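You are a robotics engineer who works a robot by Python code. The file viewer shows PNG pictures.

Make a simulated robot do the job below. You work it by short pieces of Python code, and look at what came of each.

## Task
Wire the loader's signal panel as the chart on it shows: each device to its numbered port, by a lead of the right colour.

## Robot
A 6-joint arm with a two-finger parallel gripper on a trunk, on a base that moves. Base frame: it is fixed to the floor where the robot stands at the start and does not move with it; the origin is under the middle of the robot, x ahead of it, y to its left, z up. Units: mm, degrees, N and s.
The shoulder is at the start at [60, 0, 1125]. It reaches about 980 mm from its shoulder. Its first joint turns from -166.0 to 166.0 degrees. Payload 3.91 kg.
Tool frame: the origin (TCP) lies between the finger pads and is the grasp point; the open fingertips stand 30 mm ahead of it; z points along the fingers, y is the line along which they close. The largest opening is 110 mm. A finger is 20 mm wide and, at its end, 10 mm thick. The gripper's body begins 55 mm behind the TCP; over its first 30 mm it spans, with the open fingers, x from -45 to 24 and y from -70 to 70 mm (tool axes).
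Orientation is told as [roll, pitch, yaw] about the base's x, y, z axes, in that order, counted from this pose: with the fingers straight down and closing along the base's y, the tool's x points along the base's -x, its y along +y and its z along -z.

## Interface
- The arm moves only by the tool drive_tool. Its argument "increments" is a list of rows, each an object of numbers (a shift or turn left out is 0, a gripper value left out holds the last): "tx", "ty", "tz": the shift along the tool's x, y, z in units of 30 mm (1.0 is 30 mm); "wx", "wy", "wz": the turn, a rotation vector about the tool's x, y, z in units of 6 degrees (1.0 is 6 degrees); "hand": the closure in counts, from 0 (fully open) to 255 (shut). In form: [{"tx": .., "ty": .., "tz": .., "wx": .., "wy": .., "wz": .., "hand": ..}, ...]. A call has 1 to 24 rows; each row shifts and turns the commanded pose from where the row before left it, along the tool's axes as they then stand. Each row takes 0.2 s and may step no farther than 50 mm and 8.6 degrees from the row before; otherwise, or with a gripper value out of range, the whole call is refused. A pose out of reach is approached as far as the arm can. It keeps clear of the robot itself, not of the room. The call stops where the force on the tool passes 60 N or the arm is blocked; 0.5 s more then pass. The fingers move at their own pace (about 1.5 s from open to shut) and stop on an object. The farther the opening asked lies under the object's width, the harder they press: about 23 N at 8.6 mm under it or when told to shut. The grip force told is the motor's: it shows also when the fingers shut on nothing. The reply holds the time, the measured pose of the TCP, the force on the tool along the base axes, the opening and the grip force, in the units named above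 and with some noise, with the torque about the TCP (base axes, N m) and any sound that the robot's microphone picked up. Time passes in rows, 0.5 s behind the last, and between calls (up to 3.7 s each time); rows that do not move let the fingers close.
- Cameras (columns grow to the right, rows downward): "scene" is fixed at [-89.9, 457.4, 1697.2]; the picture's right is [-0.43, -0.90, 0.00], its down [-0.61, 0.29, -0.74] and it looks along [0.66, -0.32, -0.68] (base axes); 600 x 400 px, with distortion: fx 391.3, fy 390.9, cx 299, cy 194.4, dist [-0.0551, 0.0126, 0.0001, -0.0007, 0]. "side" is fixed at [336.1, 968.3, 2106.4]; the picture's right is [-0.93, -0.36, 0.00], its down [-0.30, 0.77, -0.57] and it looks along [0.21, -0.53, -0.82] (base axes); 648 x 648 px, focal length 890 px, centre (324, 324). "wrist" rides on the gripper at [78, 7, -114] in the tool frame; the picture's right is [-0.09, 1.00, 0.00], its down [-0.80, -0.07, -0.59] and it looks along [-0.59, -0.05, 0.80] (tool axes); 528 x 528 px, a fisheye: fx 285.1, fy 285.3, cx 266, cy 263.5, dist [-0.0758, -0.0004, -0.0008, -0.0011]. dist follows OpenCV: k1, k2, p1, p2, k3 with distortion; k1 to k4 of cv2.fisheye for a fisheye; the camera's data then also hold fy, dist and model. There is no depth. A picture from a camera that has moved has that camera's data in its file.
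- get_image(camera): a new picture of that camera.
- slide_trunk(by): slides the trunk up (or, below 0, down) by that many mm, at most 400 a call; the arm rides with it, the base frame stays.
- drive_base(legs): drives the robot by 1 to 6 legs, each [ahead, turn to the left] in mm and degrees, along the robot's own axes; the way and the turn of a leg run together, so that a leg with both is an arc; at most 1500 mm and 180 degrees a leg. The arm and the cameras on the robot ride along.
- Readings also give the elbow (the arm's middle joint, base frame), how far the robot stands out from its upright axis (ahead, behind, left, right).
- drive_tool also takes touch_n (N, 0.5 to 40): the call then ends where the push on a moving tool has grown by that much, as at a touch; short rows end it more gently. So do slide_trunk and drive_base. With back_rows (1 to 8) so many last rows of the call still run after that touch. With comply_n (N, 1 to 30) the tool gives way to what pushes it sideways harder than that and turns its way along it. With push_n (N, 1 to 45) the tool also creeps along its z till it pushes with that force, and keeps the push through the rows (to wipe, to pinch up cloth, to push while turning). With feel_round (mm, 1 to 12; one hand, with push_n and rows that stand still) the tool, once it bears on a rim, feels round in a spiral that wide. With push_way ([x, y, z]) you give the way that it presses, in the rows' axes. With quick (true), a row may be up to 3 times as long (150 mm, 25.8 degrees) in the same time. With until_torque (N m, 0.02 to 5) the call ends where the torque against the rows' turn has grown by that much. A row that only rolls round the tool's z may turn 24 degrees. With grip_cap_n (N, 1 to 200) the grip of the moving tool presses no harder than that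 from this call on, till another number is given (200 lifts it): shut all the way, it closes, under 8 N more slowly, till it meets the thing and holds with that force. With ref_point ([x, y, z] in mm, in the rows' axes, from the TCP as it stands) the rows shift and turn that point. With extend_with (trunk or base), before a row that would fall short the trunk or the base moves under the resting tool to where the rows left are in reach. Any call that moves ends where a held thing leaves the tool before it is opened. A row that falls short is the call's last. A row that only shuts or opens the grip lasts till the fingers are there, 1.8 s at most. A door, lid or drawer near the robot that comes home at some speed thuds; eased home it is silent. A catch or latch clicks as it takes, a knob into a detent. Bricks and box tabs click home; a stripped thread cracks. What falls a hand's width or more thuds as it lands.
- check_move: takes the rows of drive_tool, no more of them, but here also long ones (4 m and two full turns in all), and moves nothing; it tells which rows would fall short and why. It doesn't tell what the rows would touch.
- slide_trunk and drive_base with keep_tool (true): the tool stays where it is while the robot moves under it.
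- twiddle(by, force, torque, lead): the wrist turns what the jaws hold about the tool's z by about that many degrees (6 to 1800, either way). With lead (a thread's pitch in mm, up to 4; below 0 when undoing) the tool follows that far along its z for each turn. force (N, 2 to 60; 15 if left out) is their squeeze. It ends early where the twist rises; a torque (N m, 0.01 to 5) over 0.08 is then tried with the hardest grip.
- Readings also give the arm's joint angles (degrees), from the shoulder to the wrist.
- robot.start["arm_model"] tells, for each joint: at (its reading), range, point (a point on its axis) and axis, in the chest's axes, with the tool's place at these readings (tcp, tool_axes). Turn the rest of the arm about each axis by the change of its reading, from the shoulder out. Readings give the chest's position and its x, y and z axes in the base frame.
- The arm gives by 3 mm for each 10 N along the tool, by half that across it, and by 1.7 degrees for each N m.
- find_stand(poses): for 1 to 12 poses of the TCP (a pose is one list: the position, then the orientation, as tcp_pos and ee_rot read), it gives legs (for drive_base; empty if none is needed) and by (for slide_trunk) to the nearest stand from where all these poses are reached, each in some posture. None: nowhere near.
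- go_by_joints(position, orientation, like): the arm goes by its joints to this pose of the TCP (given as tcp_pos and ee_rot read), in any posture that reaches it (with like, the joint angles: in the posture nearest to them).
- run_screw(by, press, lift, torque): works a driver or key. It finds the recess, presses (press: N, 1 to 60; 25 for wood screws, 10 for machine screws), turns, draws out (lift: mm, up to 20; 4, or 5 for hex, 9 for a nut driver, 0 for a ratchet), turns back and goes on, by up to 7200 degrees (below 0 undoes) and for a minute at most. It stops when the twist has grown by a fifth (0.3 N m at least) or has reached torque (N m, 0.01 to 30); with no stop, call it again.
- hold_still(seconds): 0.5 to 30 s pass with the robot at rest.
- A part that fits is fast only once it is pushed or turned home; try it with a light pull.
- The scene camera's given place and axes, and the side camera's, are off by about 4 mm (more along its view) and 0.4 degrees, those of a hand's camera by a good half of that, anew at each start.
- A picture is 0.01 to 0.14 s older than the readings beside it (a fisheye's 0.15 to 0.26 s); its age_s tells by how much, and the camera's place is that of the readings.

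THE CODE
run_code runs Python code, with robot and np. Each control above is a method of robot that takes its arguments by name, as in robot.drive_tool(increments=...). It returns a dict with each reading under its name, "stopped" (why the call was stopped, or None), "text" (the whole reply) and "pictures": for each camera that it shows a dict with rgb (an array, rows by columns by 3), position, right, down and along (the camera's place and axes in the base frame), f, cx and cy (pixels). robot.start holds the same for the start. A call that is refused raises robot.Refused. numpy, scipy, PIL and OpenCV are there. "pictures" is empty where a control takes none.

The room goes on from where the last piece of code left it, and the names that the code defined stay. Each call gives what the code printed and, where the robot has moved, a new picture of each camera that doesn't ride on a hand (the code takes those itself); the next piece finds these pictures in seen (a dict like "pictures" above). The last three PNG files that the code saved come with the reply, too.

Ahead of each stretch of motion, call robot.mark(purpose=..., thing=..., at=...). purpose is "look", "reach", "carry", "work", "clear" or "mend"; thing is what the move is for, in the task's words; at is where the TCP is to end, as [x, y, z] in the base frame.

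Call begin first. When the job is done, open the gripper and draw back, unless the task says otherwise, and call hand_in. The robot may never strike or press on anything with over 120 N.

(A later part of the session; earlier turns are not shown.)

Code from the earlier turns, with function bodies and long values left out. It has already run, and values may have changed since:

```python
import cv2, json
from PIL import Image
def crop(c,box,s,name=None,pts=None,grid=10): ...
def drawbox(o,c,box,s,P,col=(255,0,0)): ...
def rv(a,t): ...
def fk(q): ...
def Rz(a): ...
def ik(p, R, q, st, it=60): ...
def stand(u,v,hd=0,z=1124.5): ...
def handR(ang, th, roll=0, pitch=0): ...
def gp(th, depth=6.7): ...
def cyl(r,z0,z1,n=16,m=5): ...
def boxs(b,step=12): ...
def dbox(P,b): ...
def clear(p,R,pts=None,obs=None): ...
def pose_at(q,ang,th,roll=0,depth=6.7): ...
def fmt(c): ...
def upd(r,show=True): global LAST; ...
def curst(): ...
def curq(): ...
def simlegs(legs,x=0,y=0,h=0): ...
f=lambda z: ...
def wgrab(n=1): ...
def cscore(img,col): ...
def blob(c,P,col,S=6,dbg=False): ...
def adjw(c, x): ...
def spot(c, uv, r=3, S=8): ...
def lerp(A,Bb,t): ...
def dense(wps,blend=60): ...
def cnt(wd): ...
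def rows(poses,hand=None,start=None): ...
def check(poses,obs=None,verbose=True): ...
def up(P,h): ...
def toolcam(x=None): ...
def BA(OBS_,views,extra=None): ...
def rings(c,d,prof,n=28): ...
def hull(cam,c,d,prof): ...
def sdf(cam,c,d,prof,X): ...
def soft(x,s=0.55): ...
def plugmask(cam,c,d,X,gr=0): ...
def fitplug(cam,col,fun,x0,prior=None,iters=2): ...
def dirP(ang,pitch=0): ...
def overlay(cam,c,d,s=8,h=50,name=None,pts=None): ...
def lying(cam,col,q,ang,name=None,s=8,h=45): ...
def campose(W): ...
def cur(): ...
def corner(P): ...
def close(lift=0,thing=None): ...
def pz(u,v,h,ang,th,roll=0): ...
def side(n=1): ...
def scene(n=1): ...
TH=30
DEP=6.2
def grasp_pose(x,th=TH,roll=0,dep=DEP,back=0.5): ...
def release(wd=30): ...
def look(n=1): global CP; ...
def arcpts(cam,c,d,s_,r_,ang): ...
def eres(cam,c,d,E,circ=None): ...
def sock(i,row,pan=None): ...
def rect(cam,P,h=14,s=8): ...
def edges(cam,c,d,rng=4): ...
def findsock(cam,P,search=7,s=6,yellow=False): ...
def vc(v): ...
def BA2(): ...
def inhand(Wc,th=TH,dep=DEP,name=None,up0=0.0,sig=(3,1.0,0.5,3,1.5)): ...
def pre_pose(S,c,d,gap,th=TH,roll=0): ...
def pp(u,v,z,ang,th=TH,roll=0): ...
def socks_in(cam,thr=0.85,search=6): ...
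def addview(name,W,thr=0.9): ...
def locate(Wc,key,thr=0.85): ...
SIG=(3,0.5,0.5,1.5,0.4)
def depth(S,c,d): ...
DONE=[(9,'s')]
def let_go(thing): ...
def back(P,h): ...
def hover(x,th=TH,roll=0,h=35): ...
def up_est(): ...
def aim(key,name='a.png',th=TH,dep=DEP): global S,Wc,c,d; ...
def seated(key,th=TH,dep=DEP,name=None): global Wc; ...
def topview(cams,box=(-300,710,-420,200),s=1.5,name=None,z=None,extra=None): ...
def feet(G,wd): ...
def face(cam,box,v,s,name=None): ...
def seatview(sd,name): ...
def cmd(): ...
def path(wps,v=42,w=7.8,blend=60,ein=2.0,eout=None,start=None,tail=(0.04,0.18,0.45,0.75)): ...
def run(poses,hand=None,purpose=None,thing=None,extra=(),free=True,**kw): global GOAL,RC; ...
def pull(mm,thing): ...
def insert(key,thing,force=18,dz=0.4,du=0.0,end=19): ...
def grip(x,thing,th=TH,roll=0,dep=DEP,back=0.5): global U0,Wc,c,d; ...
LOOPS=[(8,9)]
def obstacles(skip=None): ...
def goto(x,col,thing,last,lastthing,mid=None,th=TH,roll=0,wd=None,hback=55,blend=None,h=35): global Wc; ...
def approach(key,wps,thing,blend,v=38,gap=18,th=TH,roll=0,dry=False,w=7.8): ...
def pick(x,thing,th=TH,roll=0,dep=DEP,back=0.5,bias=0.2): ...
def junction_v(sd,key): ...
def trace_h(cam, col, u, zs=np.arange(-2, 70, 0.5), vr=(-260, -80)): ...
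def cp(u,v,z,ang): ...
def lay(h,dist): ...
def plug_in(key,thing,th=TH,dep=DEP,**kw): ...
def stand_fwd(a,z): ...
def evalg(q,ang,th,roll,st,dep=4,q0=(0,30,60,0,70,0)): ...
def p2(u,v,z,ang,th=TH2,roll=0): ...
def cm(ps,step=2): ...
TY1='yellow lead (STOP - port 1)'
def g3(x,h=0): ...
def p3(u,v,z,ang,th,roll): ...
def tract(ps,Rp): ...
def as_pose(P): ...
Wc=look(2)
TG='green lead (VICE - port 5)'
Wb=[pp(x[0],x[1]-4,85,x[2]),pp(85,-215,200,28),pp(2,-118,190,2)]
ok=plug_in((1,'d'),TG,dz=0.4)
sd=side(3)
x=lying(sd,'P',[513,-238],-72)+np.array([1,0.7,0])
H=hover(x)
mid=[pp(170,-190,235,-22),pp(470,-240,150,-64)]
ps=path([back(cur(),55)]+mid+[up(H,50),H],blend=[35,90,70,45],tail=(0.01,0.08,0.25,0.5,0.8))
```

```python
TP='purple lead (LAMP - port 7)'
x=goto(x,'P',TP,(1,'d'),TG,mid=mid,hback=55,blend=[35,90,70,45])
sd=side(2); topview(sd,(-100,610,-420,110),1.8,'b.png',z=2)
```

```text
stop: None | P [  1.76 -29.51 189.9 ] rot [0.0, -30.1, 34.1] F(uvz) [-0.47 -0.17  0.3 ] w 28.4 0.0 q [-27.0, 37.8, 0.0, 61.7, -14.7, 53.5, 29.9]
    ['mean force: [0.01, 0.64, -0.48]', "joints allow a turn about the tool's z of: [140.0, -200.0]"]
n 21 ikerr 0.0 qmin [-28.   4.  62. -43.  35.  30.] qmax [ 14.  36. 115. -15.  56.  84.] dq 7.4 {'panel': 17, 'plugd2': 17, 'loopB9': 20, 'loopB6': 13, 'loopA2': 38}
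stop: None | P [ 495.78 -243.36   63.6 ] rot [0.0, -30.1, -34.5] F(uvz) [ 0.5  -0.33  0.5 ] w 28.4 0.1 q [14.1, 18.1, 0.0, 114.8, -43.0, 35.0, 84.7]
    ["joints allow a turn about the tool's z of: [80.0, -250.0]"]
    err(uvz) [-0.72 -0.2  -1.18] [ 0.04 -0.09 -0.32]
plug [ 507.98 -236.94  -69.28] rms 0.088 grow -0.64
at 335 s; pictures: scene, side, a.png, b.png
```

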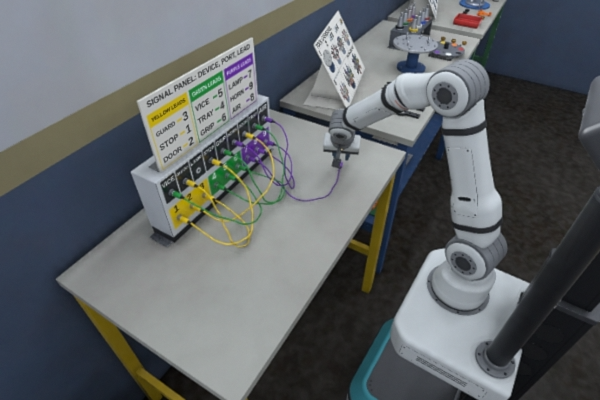

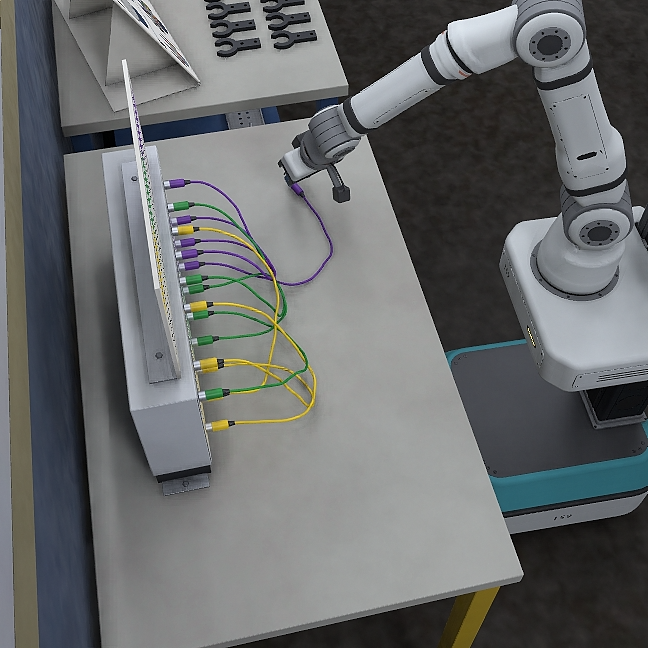

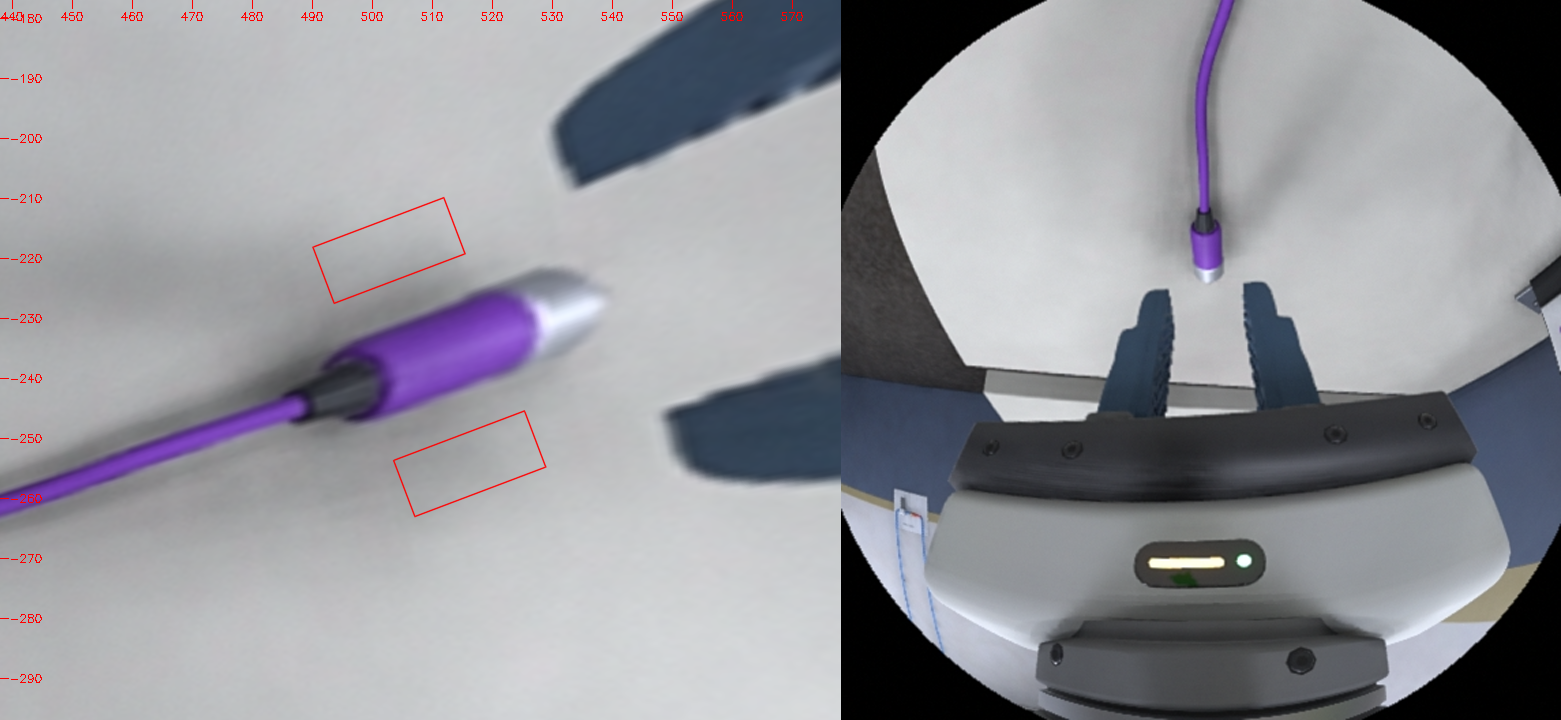

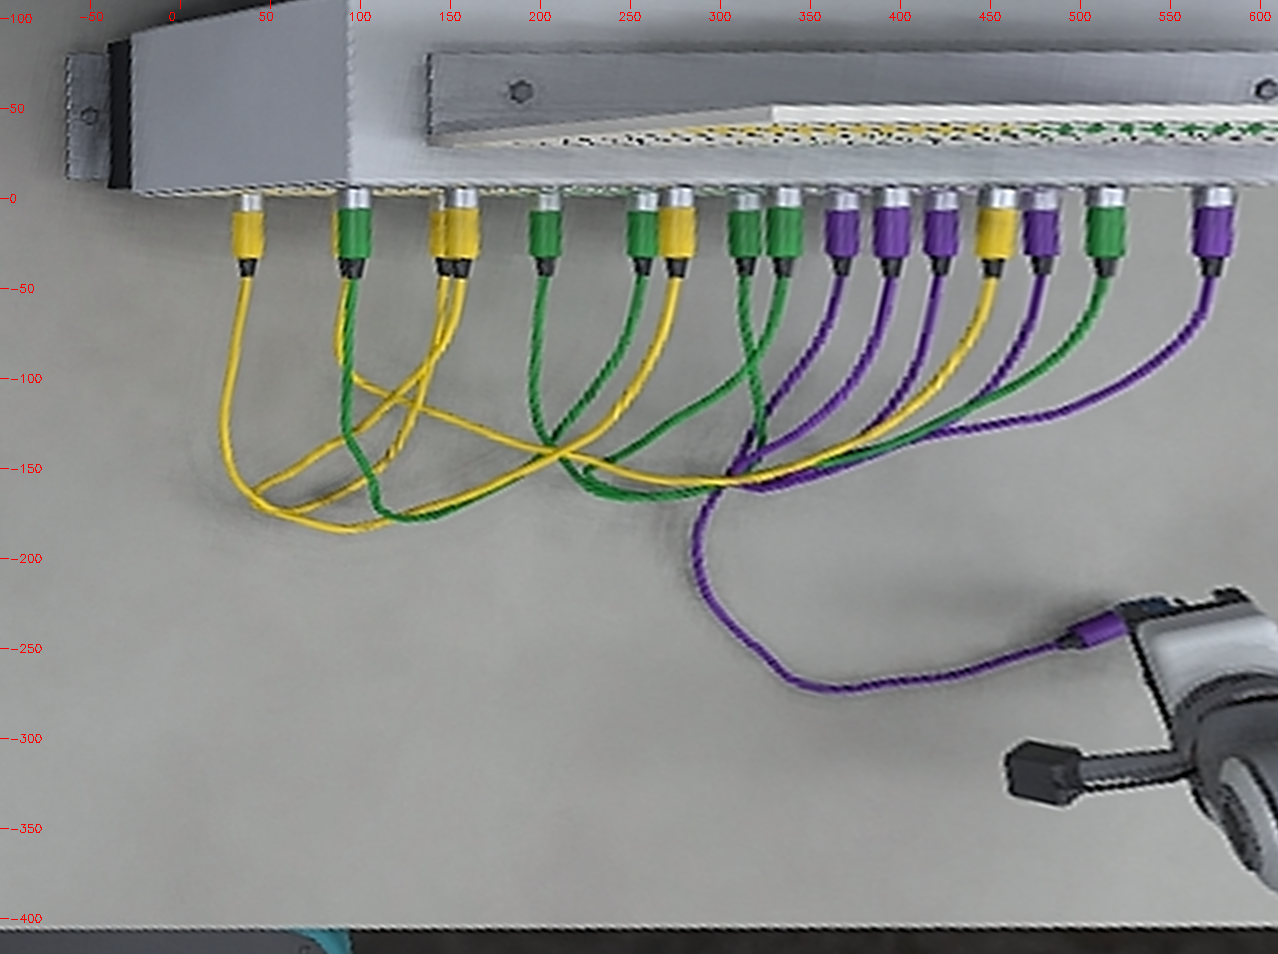

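```python
grip(x,TP)
Wb=[pp(x[0]-10,x[1]-2,85,x[2]),pp(335,-220,215,-32),pp(106,-135,200,-1)]
ps=approach((3,'d'),Wb,TP,[40,90,55],dry=True,v=32); assert cm(ps)
r=approach((3,'d'),Wb,TP,[40,90,55],v=32)
aim((3,'d'),'b.png')
sd=side(2); topview(sd,(-100,610,-420,110),1.8,'a.png',z=2)
```

```text
stop: None | P [ 498.71 -241.11   27.4 ] rot [0.0, -30.2, -35.5] F(uvz) [-0.19 -0.11  0.2 ] w 12.6 23.3 q [14.2, 22.1, 0.0, 115.5, -48.0, 32.3, 91.5]
    ["joints allow a turn about the tool's z of: [80.0, -260.0]"]
    err(uvz) [ 0.48 -0.49 -1.97] [ 0.07 -0.19  0.16]
err [ 0.25 -0.68 -2.31] corner -3.4963452503270673
in hand along,side,up,pitch,yaw [-1.39  0.16  1.88 -0.09 -0.11] rms 0.3 n [11, 11, 11] tip px [271.8  248.67]
n 23 ikerr 0.0 qmin [-21.   2.  78. -46.  34.  22.] qmax [ 14.  28. 115. -11.  47.  90.] dq 5.9 {'panel': 34, 'plugd2': 16, 'plugd4': 15, 'loopB9': 11, 'loopB6': 8, 'loopA2': 11, 'loopA4': 1, 'loopA1': 24}
every row is in reach
n 23 ikerr 0.0 qmin [-21.   2.  78. -46.  34.  22.] qmax [ 14.  28. 115. -11.  47.  90.] dq 5.9 {'panel': 34, 'plugd2': 16, 'plugd4': 15, 'loopB9': 11, 'loopB6': 8, 'loopA2': 11, 'loopA4': 1, 'loopA1': 24}
Traceback (most recent call last):
  File "code127", line 4, in <module>
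    r=approach((3,'d'),Wb,TP,[40,90,55],v=32)
  File "code60", line 16, in approach
    assert em<1 and min(worst.values())>4
           ^^^^^^^^^^^^^^^^^^^^^^^^^^^^^^
AssertionError
at 337 s; pictures: scene, side
```

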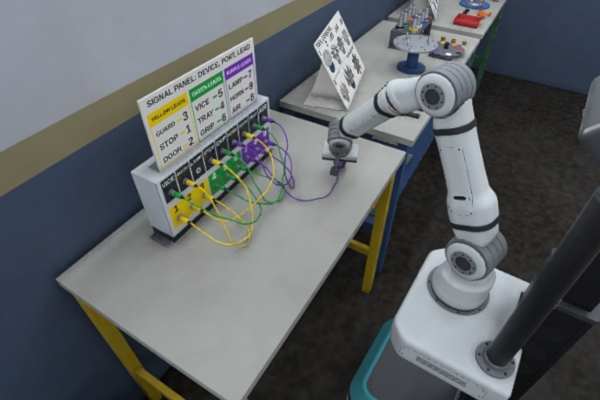

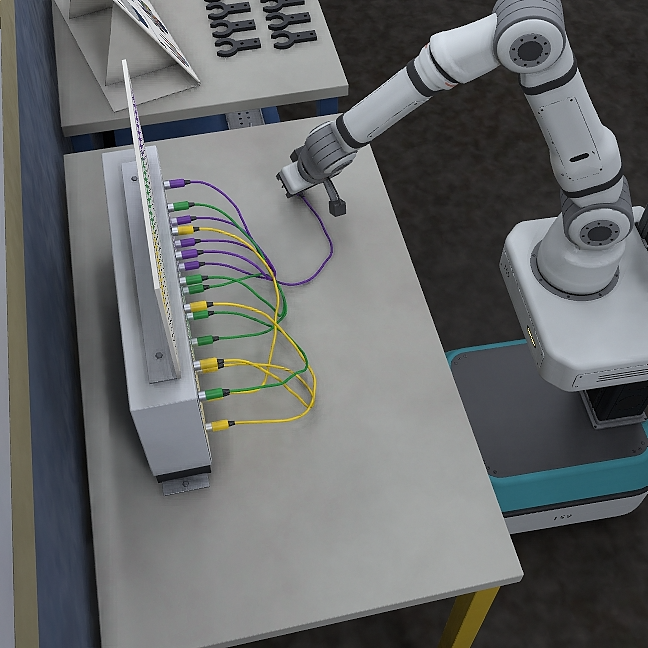

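```python
U0=1.0; c,d=inhand(Wc,TH,DEP,up0=U0,sig=SIG)
Wb=[pp(x[0]-10,x[1]-2,85,x[2]),pp(335,-220,215,-32),pp(104,-132,205,-1)]
ps=approach((3,'d'),Wb,TP,[40,90,55],dry=True,v=32); assert cm(ps)
r=run(ps,purpose='carry',thing=TP)
aim((3,'d'),'b.png')
sd=side(2); topview(sd,(-100,610,-420,110),1.8,'a.png',z=2)
```

```text
in hand along,side,up,pitch,yaw [ 0.01  0.12  1.07  0.34 -0.1 ] rms 0.31 n [11, 11, 11] tip px [271.83 248.83]
n 23 ikerr 0.0 qmin [-21.   2.  78. -46.  34.  22.] qmax [ 14.  28. 115. -11.  47.  90.] dq 5.9 {'panel': 36, 'plugd2': 16, 'plugd4': 15, 'loopB9': 11, 'loopB6': 8, 'loopA2': 11, 'loopA4': 2, 'loopA1': 24}
every row is in reach
stop: None | P [103.14 -58.   188.6 ] rot [-0.2, -29.8, 33.8] F(uvz) [ 0.47 -0.55  0.  ] w 12.7 23.0 q [-19.2, 27.7, 0.0, 78.4, -11.6, 45.7, 22.6]
    ["joints allow a turn about the tool's z of: [150.0, -190.0]"]
    err(uvz) [-0.25 -1.54  0.27] [ 0.14 -0.17 -0.19]
in hand along,side,up,pitch,yaw [-0.18  0.11  0.86 -0.04 -0.26] rms 0.39 n [11, 11, 11] tip px [271.62 248.14]
sockets [('d3', 0.92)] shift [ 0.99 -0.03 -0.35] res 0.0
tip-socket [ -1.95 -19.5    0.38] dir [ 0.  1. -0.]
at 342 s; pictures: scene, side, b.png, a.png
```

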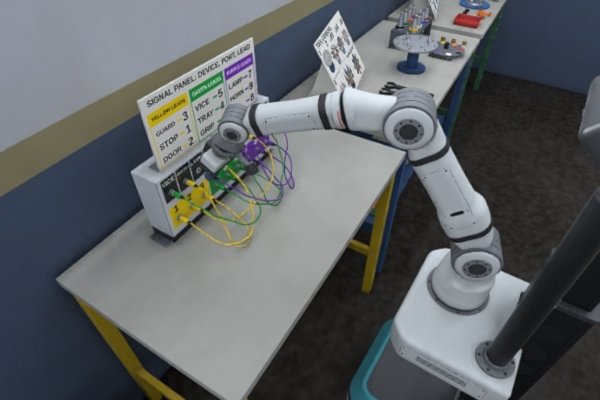

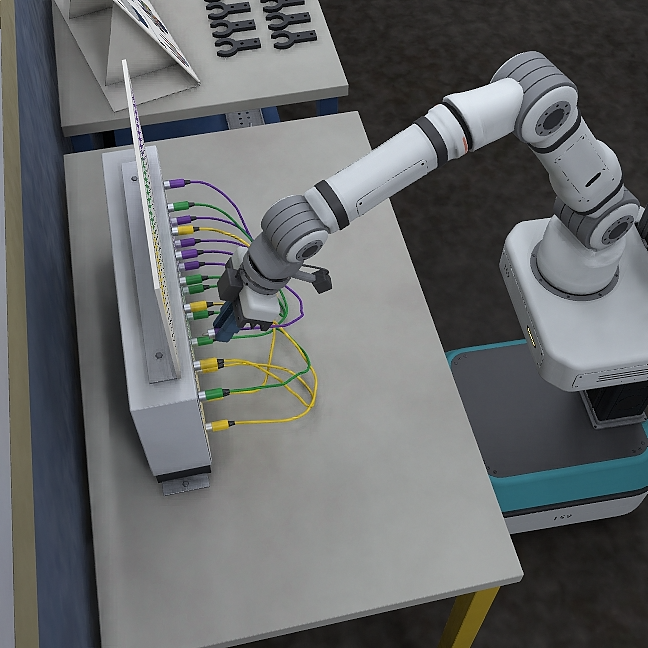

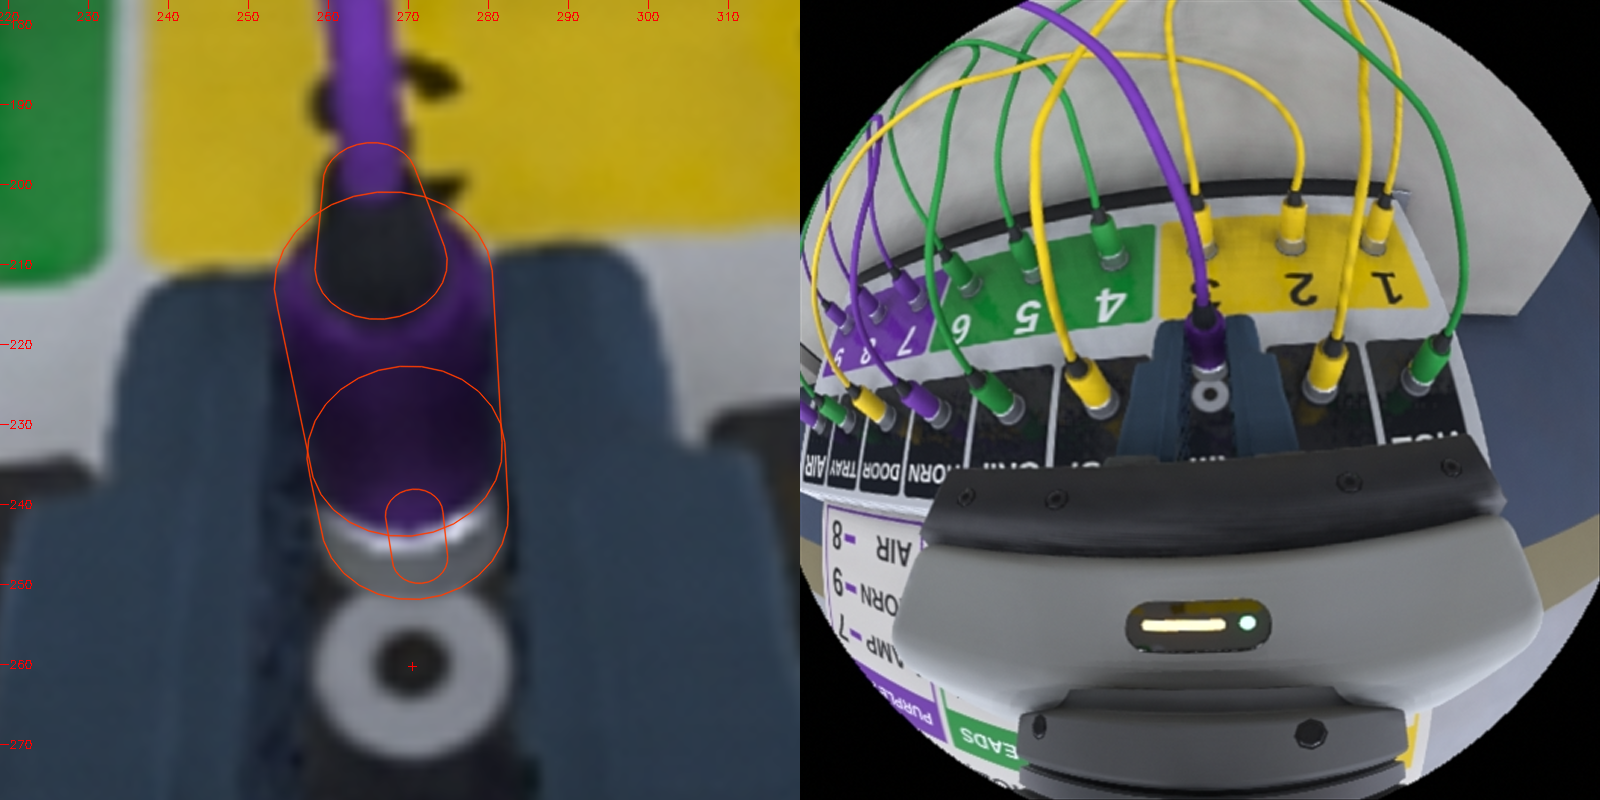

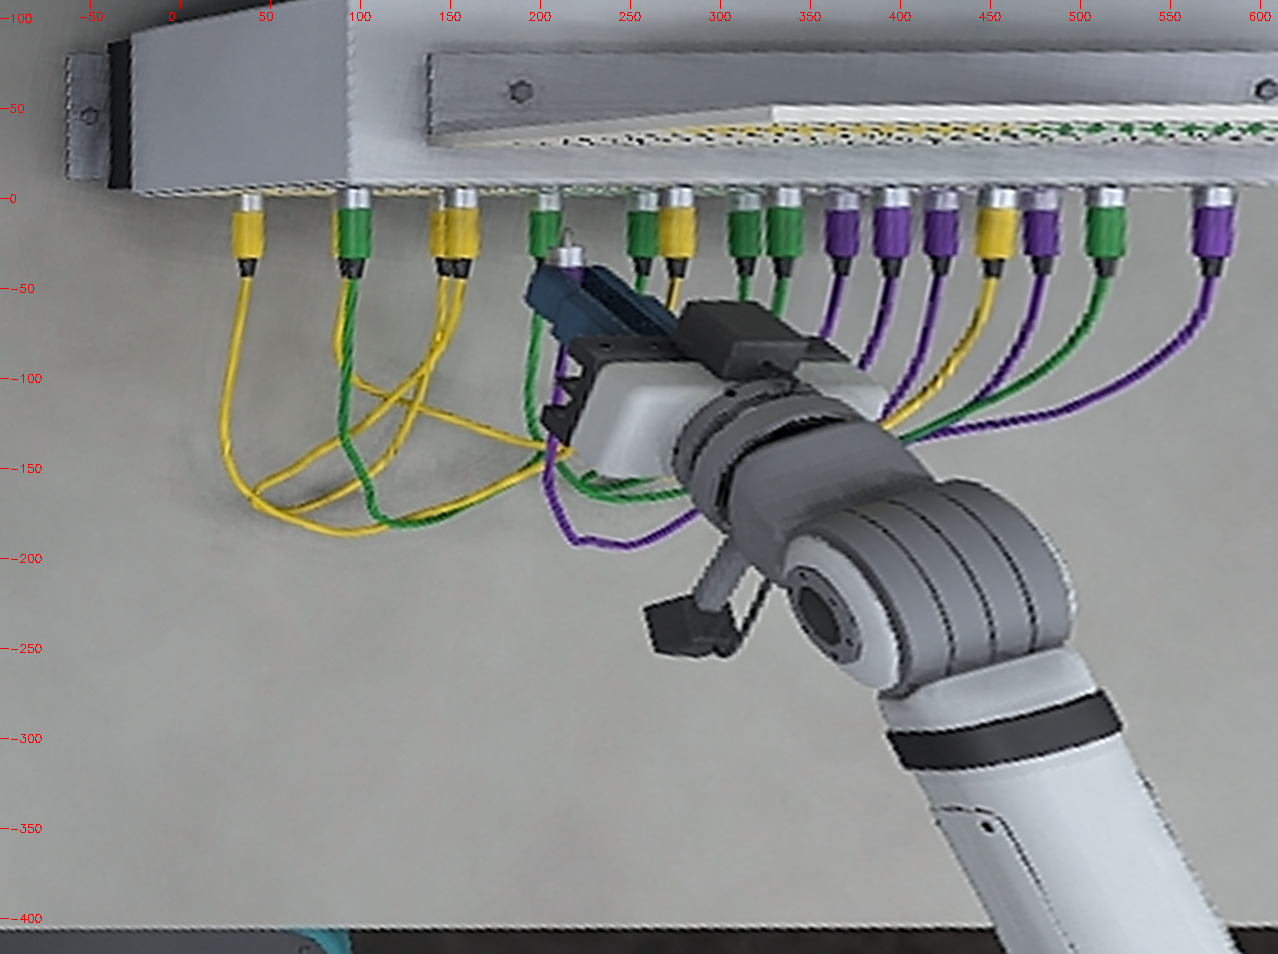

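```python
ok=plug_in((3,'d'),TP,dz=0.0)
sd=side(3); print(ok,[(k,junction_v(sd,k)) for k in DONE[-3:]])
if ok: LOOPS.append((7,3))
```

```text
stop: stopped in row 15: the force on the tool changed by as much as was asked; the commanded pose now lies on the row's line, as far along as the tool got | P [104.27 -28.13 189.2 ] rot [0.2, -28.8, 33.6] F(uvz) [-0.77 -5.13 -0.4 ] w 12.6 22.8 q [-18.0, 32.5, 0.0, 70.3, -9.5, 49.6, 19.8]
    ["joints allow a turn about the tool's z of: [150.0, -190.0]", 'heard: snap', "stopped in row 15: the force on the tool changed by as much as was asked; the commanded pose now lies on the row's line, as far along as the tool got"]
    err(uvz) [ 0.31 -8.78  0.87] [-0.9   0.22 -0.14]
in hand along,side,up,pitch,yaw [-0.21  0.05  0.77 -1.51  0.04] rms 0.44 n [11, 11, 11] tip px [271.71 246.84]
seat [ 0.22  9.56 -0.02]
stop: None | P [104.4  -28.46 188.7 ] rot [0.2, -29.5, 33.8] F(uvz) [-2.95  5.32 -1.9 ] w 12.6 23.0 q [-18.0, 31.8, 0.0, 71.5, -9.7, 48.2, 19.8]
    ["joints allow a turn about the tool's z of: [150.0, -190.0]"]
    err(uvz) [-0.08  3.75 -1.21] [-0.2   0.23  0.07]
in hand along,side,up,pitch,yaw [-0.25  0.    0.8  -1.56  0.05] rms 0.4 n [11, 11, 11] tip px [271.65 246.82]
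seat [-0.4   9.52 -0.32]
True [((4, 'd'), -8.2), ((1, 'd'), -8.7), ((3, 'd'), -8.3)]
at 347 s; pictures: scene, side, b.png
```

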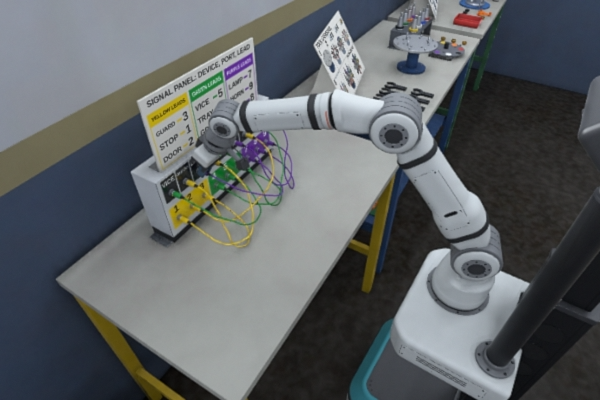

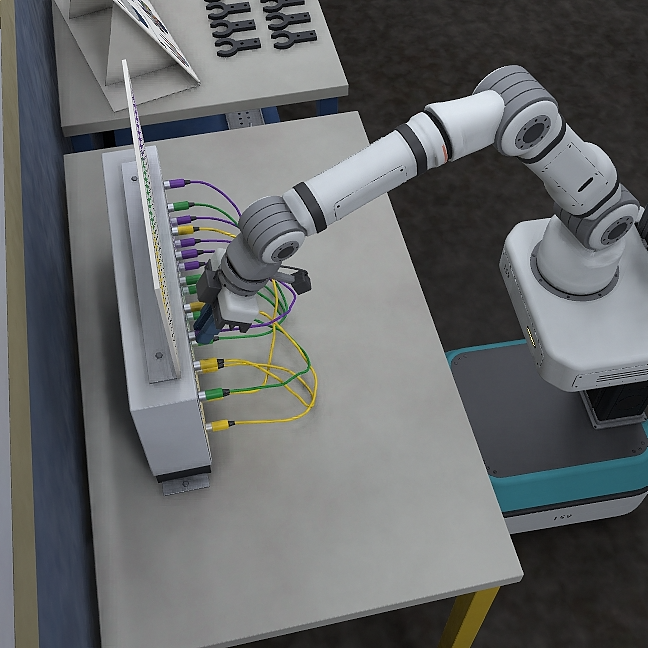

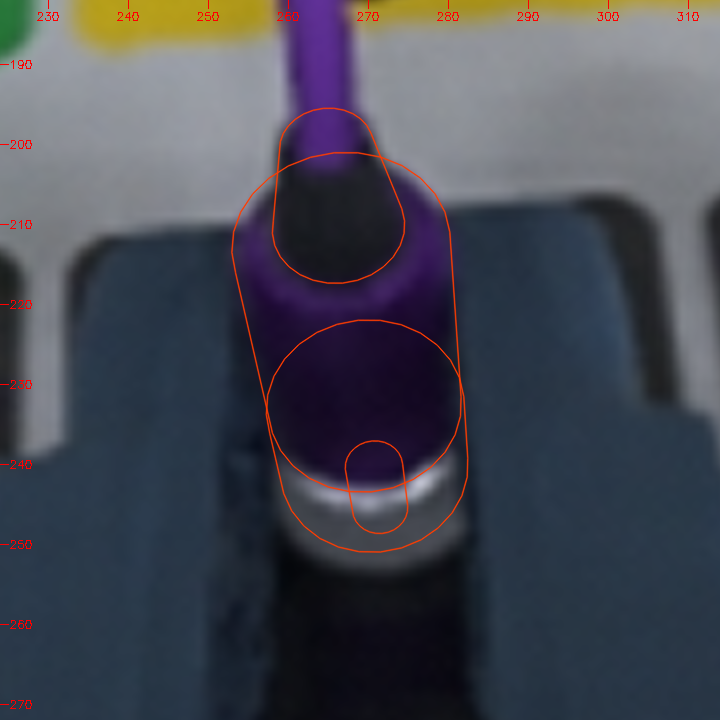

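```python
let_go(TP)
ps=path([back(cur(),60),pp(205,-290,270,0,38)],blend=[40],tail=(0.1,0.35,0.7)); em,wo=check(ps,obstacles((3,'d'))); assert cm(ps) and em<1
r=run(ps,hand={4:0},purpose='clear',thing=TP)
sd=side(5); sc=scene(6); Wc=look(4)
print([(k[1]+str(k[0]),junction_v(sd,k)) for k in sorted(DONE,key=lambda k:(k[1],k[0]))],len(set(DONE)))
topview(sd,(-100,620,-260,60),2.1,'a.png',z=2)
crop(sc,(120,30,320,260),5,'b.png',grid=0)
Image.fromarray(cv2.resize(Wc['rgb'][::-1,::-1].copy(),(1400,1400),interpolation=cv2.INTER_CUBIC)).save('c.png')
```

```text
stop: None | P [105.49 -29.18 189.7 ] rot [0.3, -29.5, 33.8] F(uvz) [ 0.31 -0.08  0.2 ] w 27.7 0.1 q [-17.9, 31.8, 0.0, 71.5, -9.6, 48.2, 19.6]
    ['mean force: [0.43, 0.6, -0.37]', "joints allow a turn about the tool's z of: [150.0, -190.0]"]
n 11 ikerr 0.0 qmin [-19. -16.  72. -12.  41.  19.] qmax [-15.  30. 117. -10.  51.  21.] dq 8.0 {'panel': 16, 'plugd2': 23, 'plugd4': 18, 'loopA2': 34, 'loopA4': 32}
every row is in reach
stop: None | P [ 205.58 -303.46  294.5 ] rot [0.3, -38.0, 33.4] F(uvz) [-0.33  0.22 -0.4 ] w 110.1 0.0 q [-14.9, -15.7, 0.0, 117.2, -11.3, 41.8, 18.5]
    ["joints allow a turn about the tool's z of: [150.0, -190.0]"]
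    err(uvz) [ 0.58 -1.32  0.9 ] [ 0.    0.24 -0.03]
[('d1', -8.7), ('d2', -8.6), ('d3', -8.4), ('d4', -8.1), ('d5', -8.4), ('d6', -8.0), ('d7', -8.5), ('d8', -7.9), ('d9', -7.7), ('s1', -8.3), ('s2', -7.1), ('s3', -8.7), ('s4', -7.9), ('s5', -8.5), ('s6', -8.0), ('s7', -7.7), ('s8', -7.6), ('s9', -7.9)] 18
at 350 s; pictures: scene, side, a.png, b.png, c.png
```

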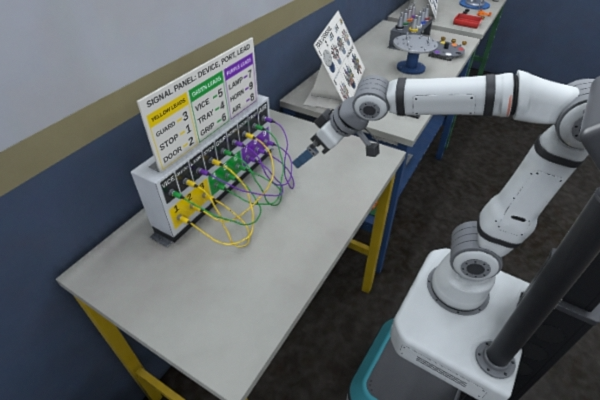

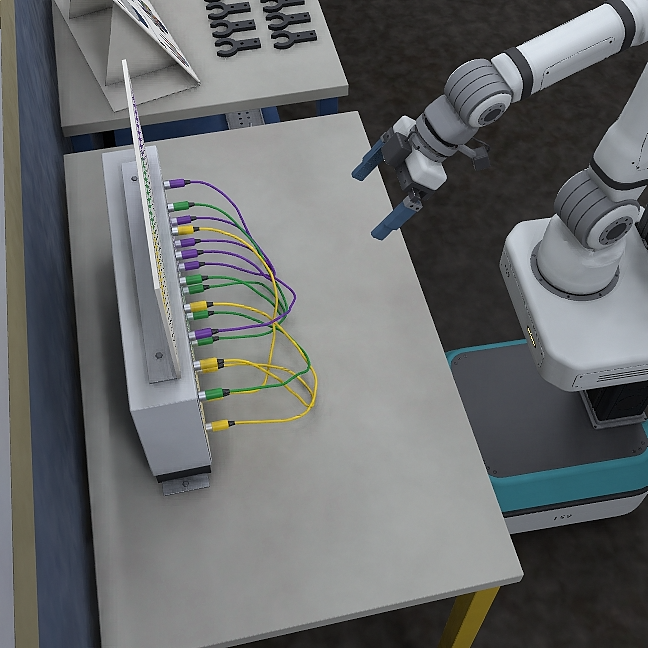

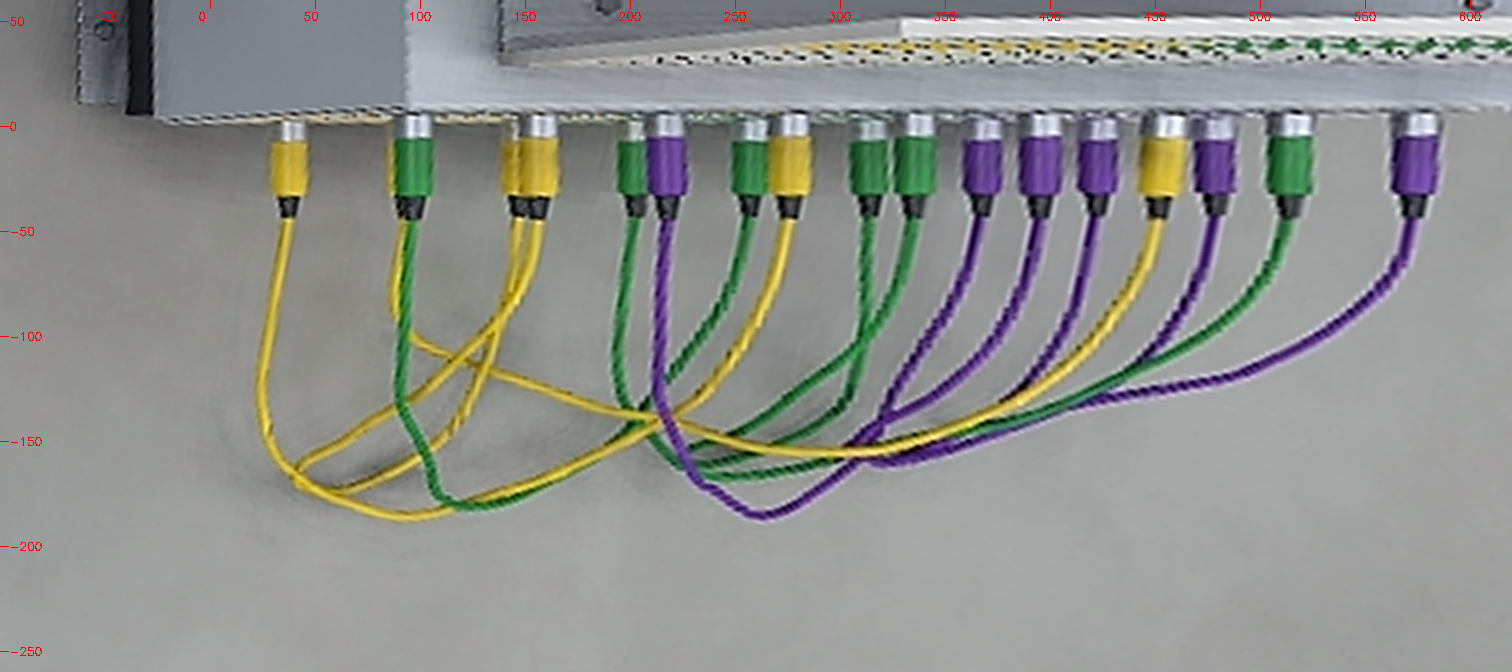

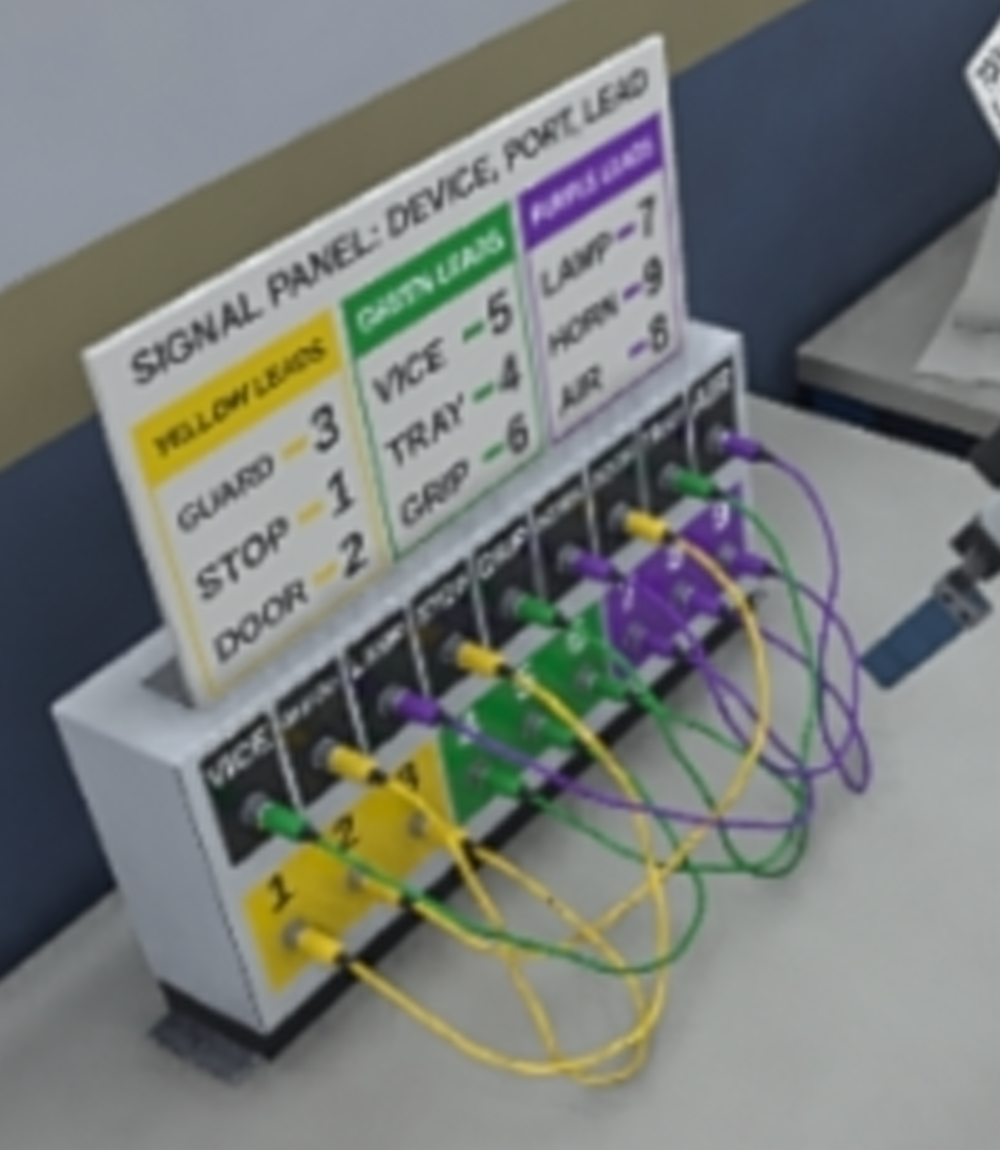

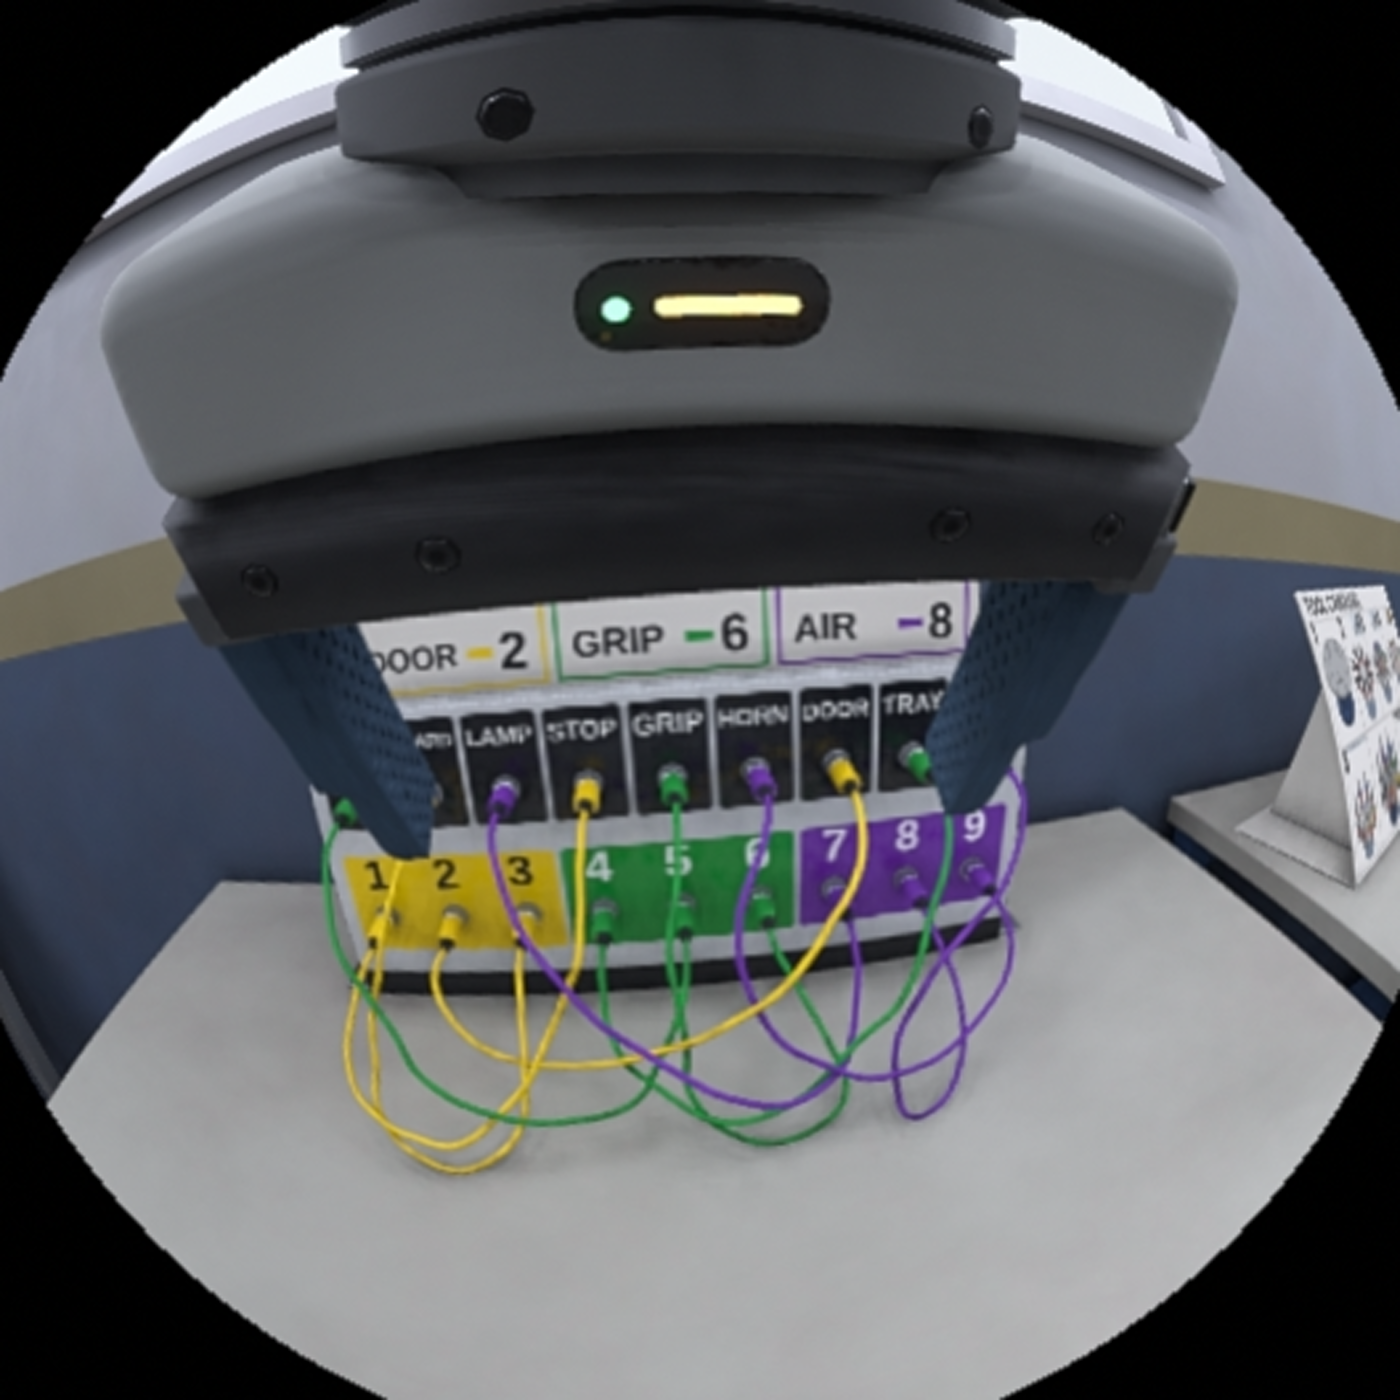

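Request:
hand_in()

```text
Handed in.
```

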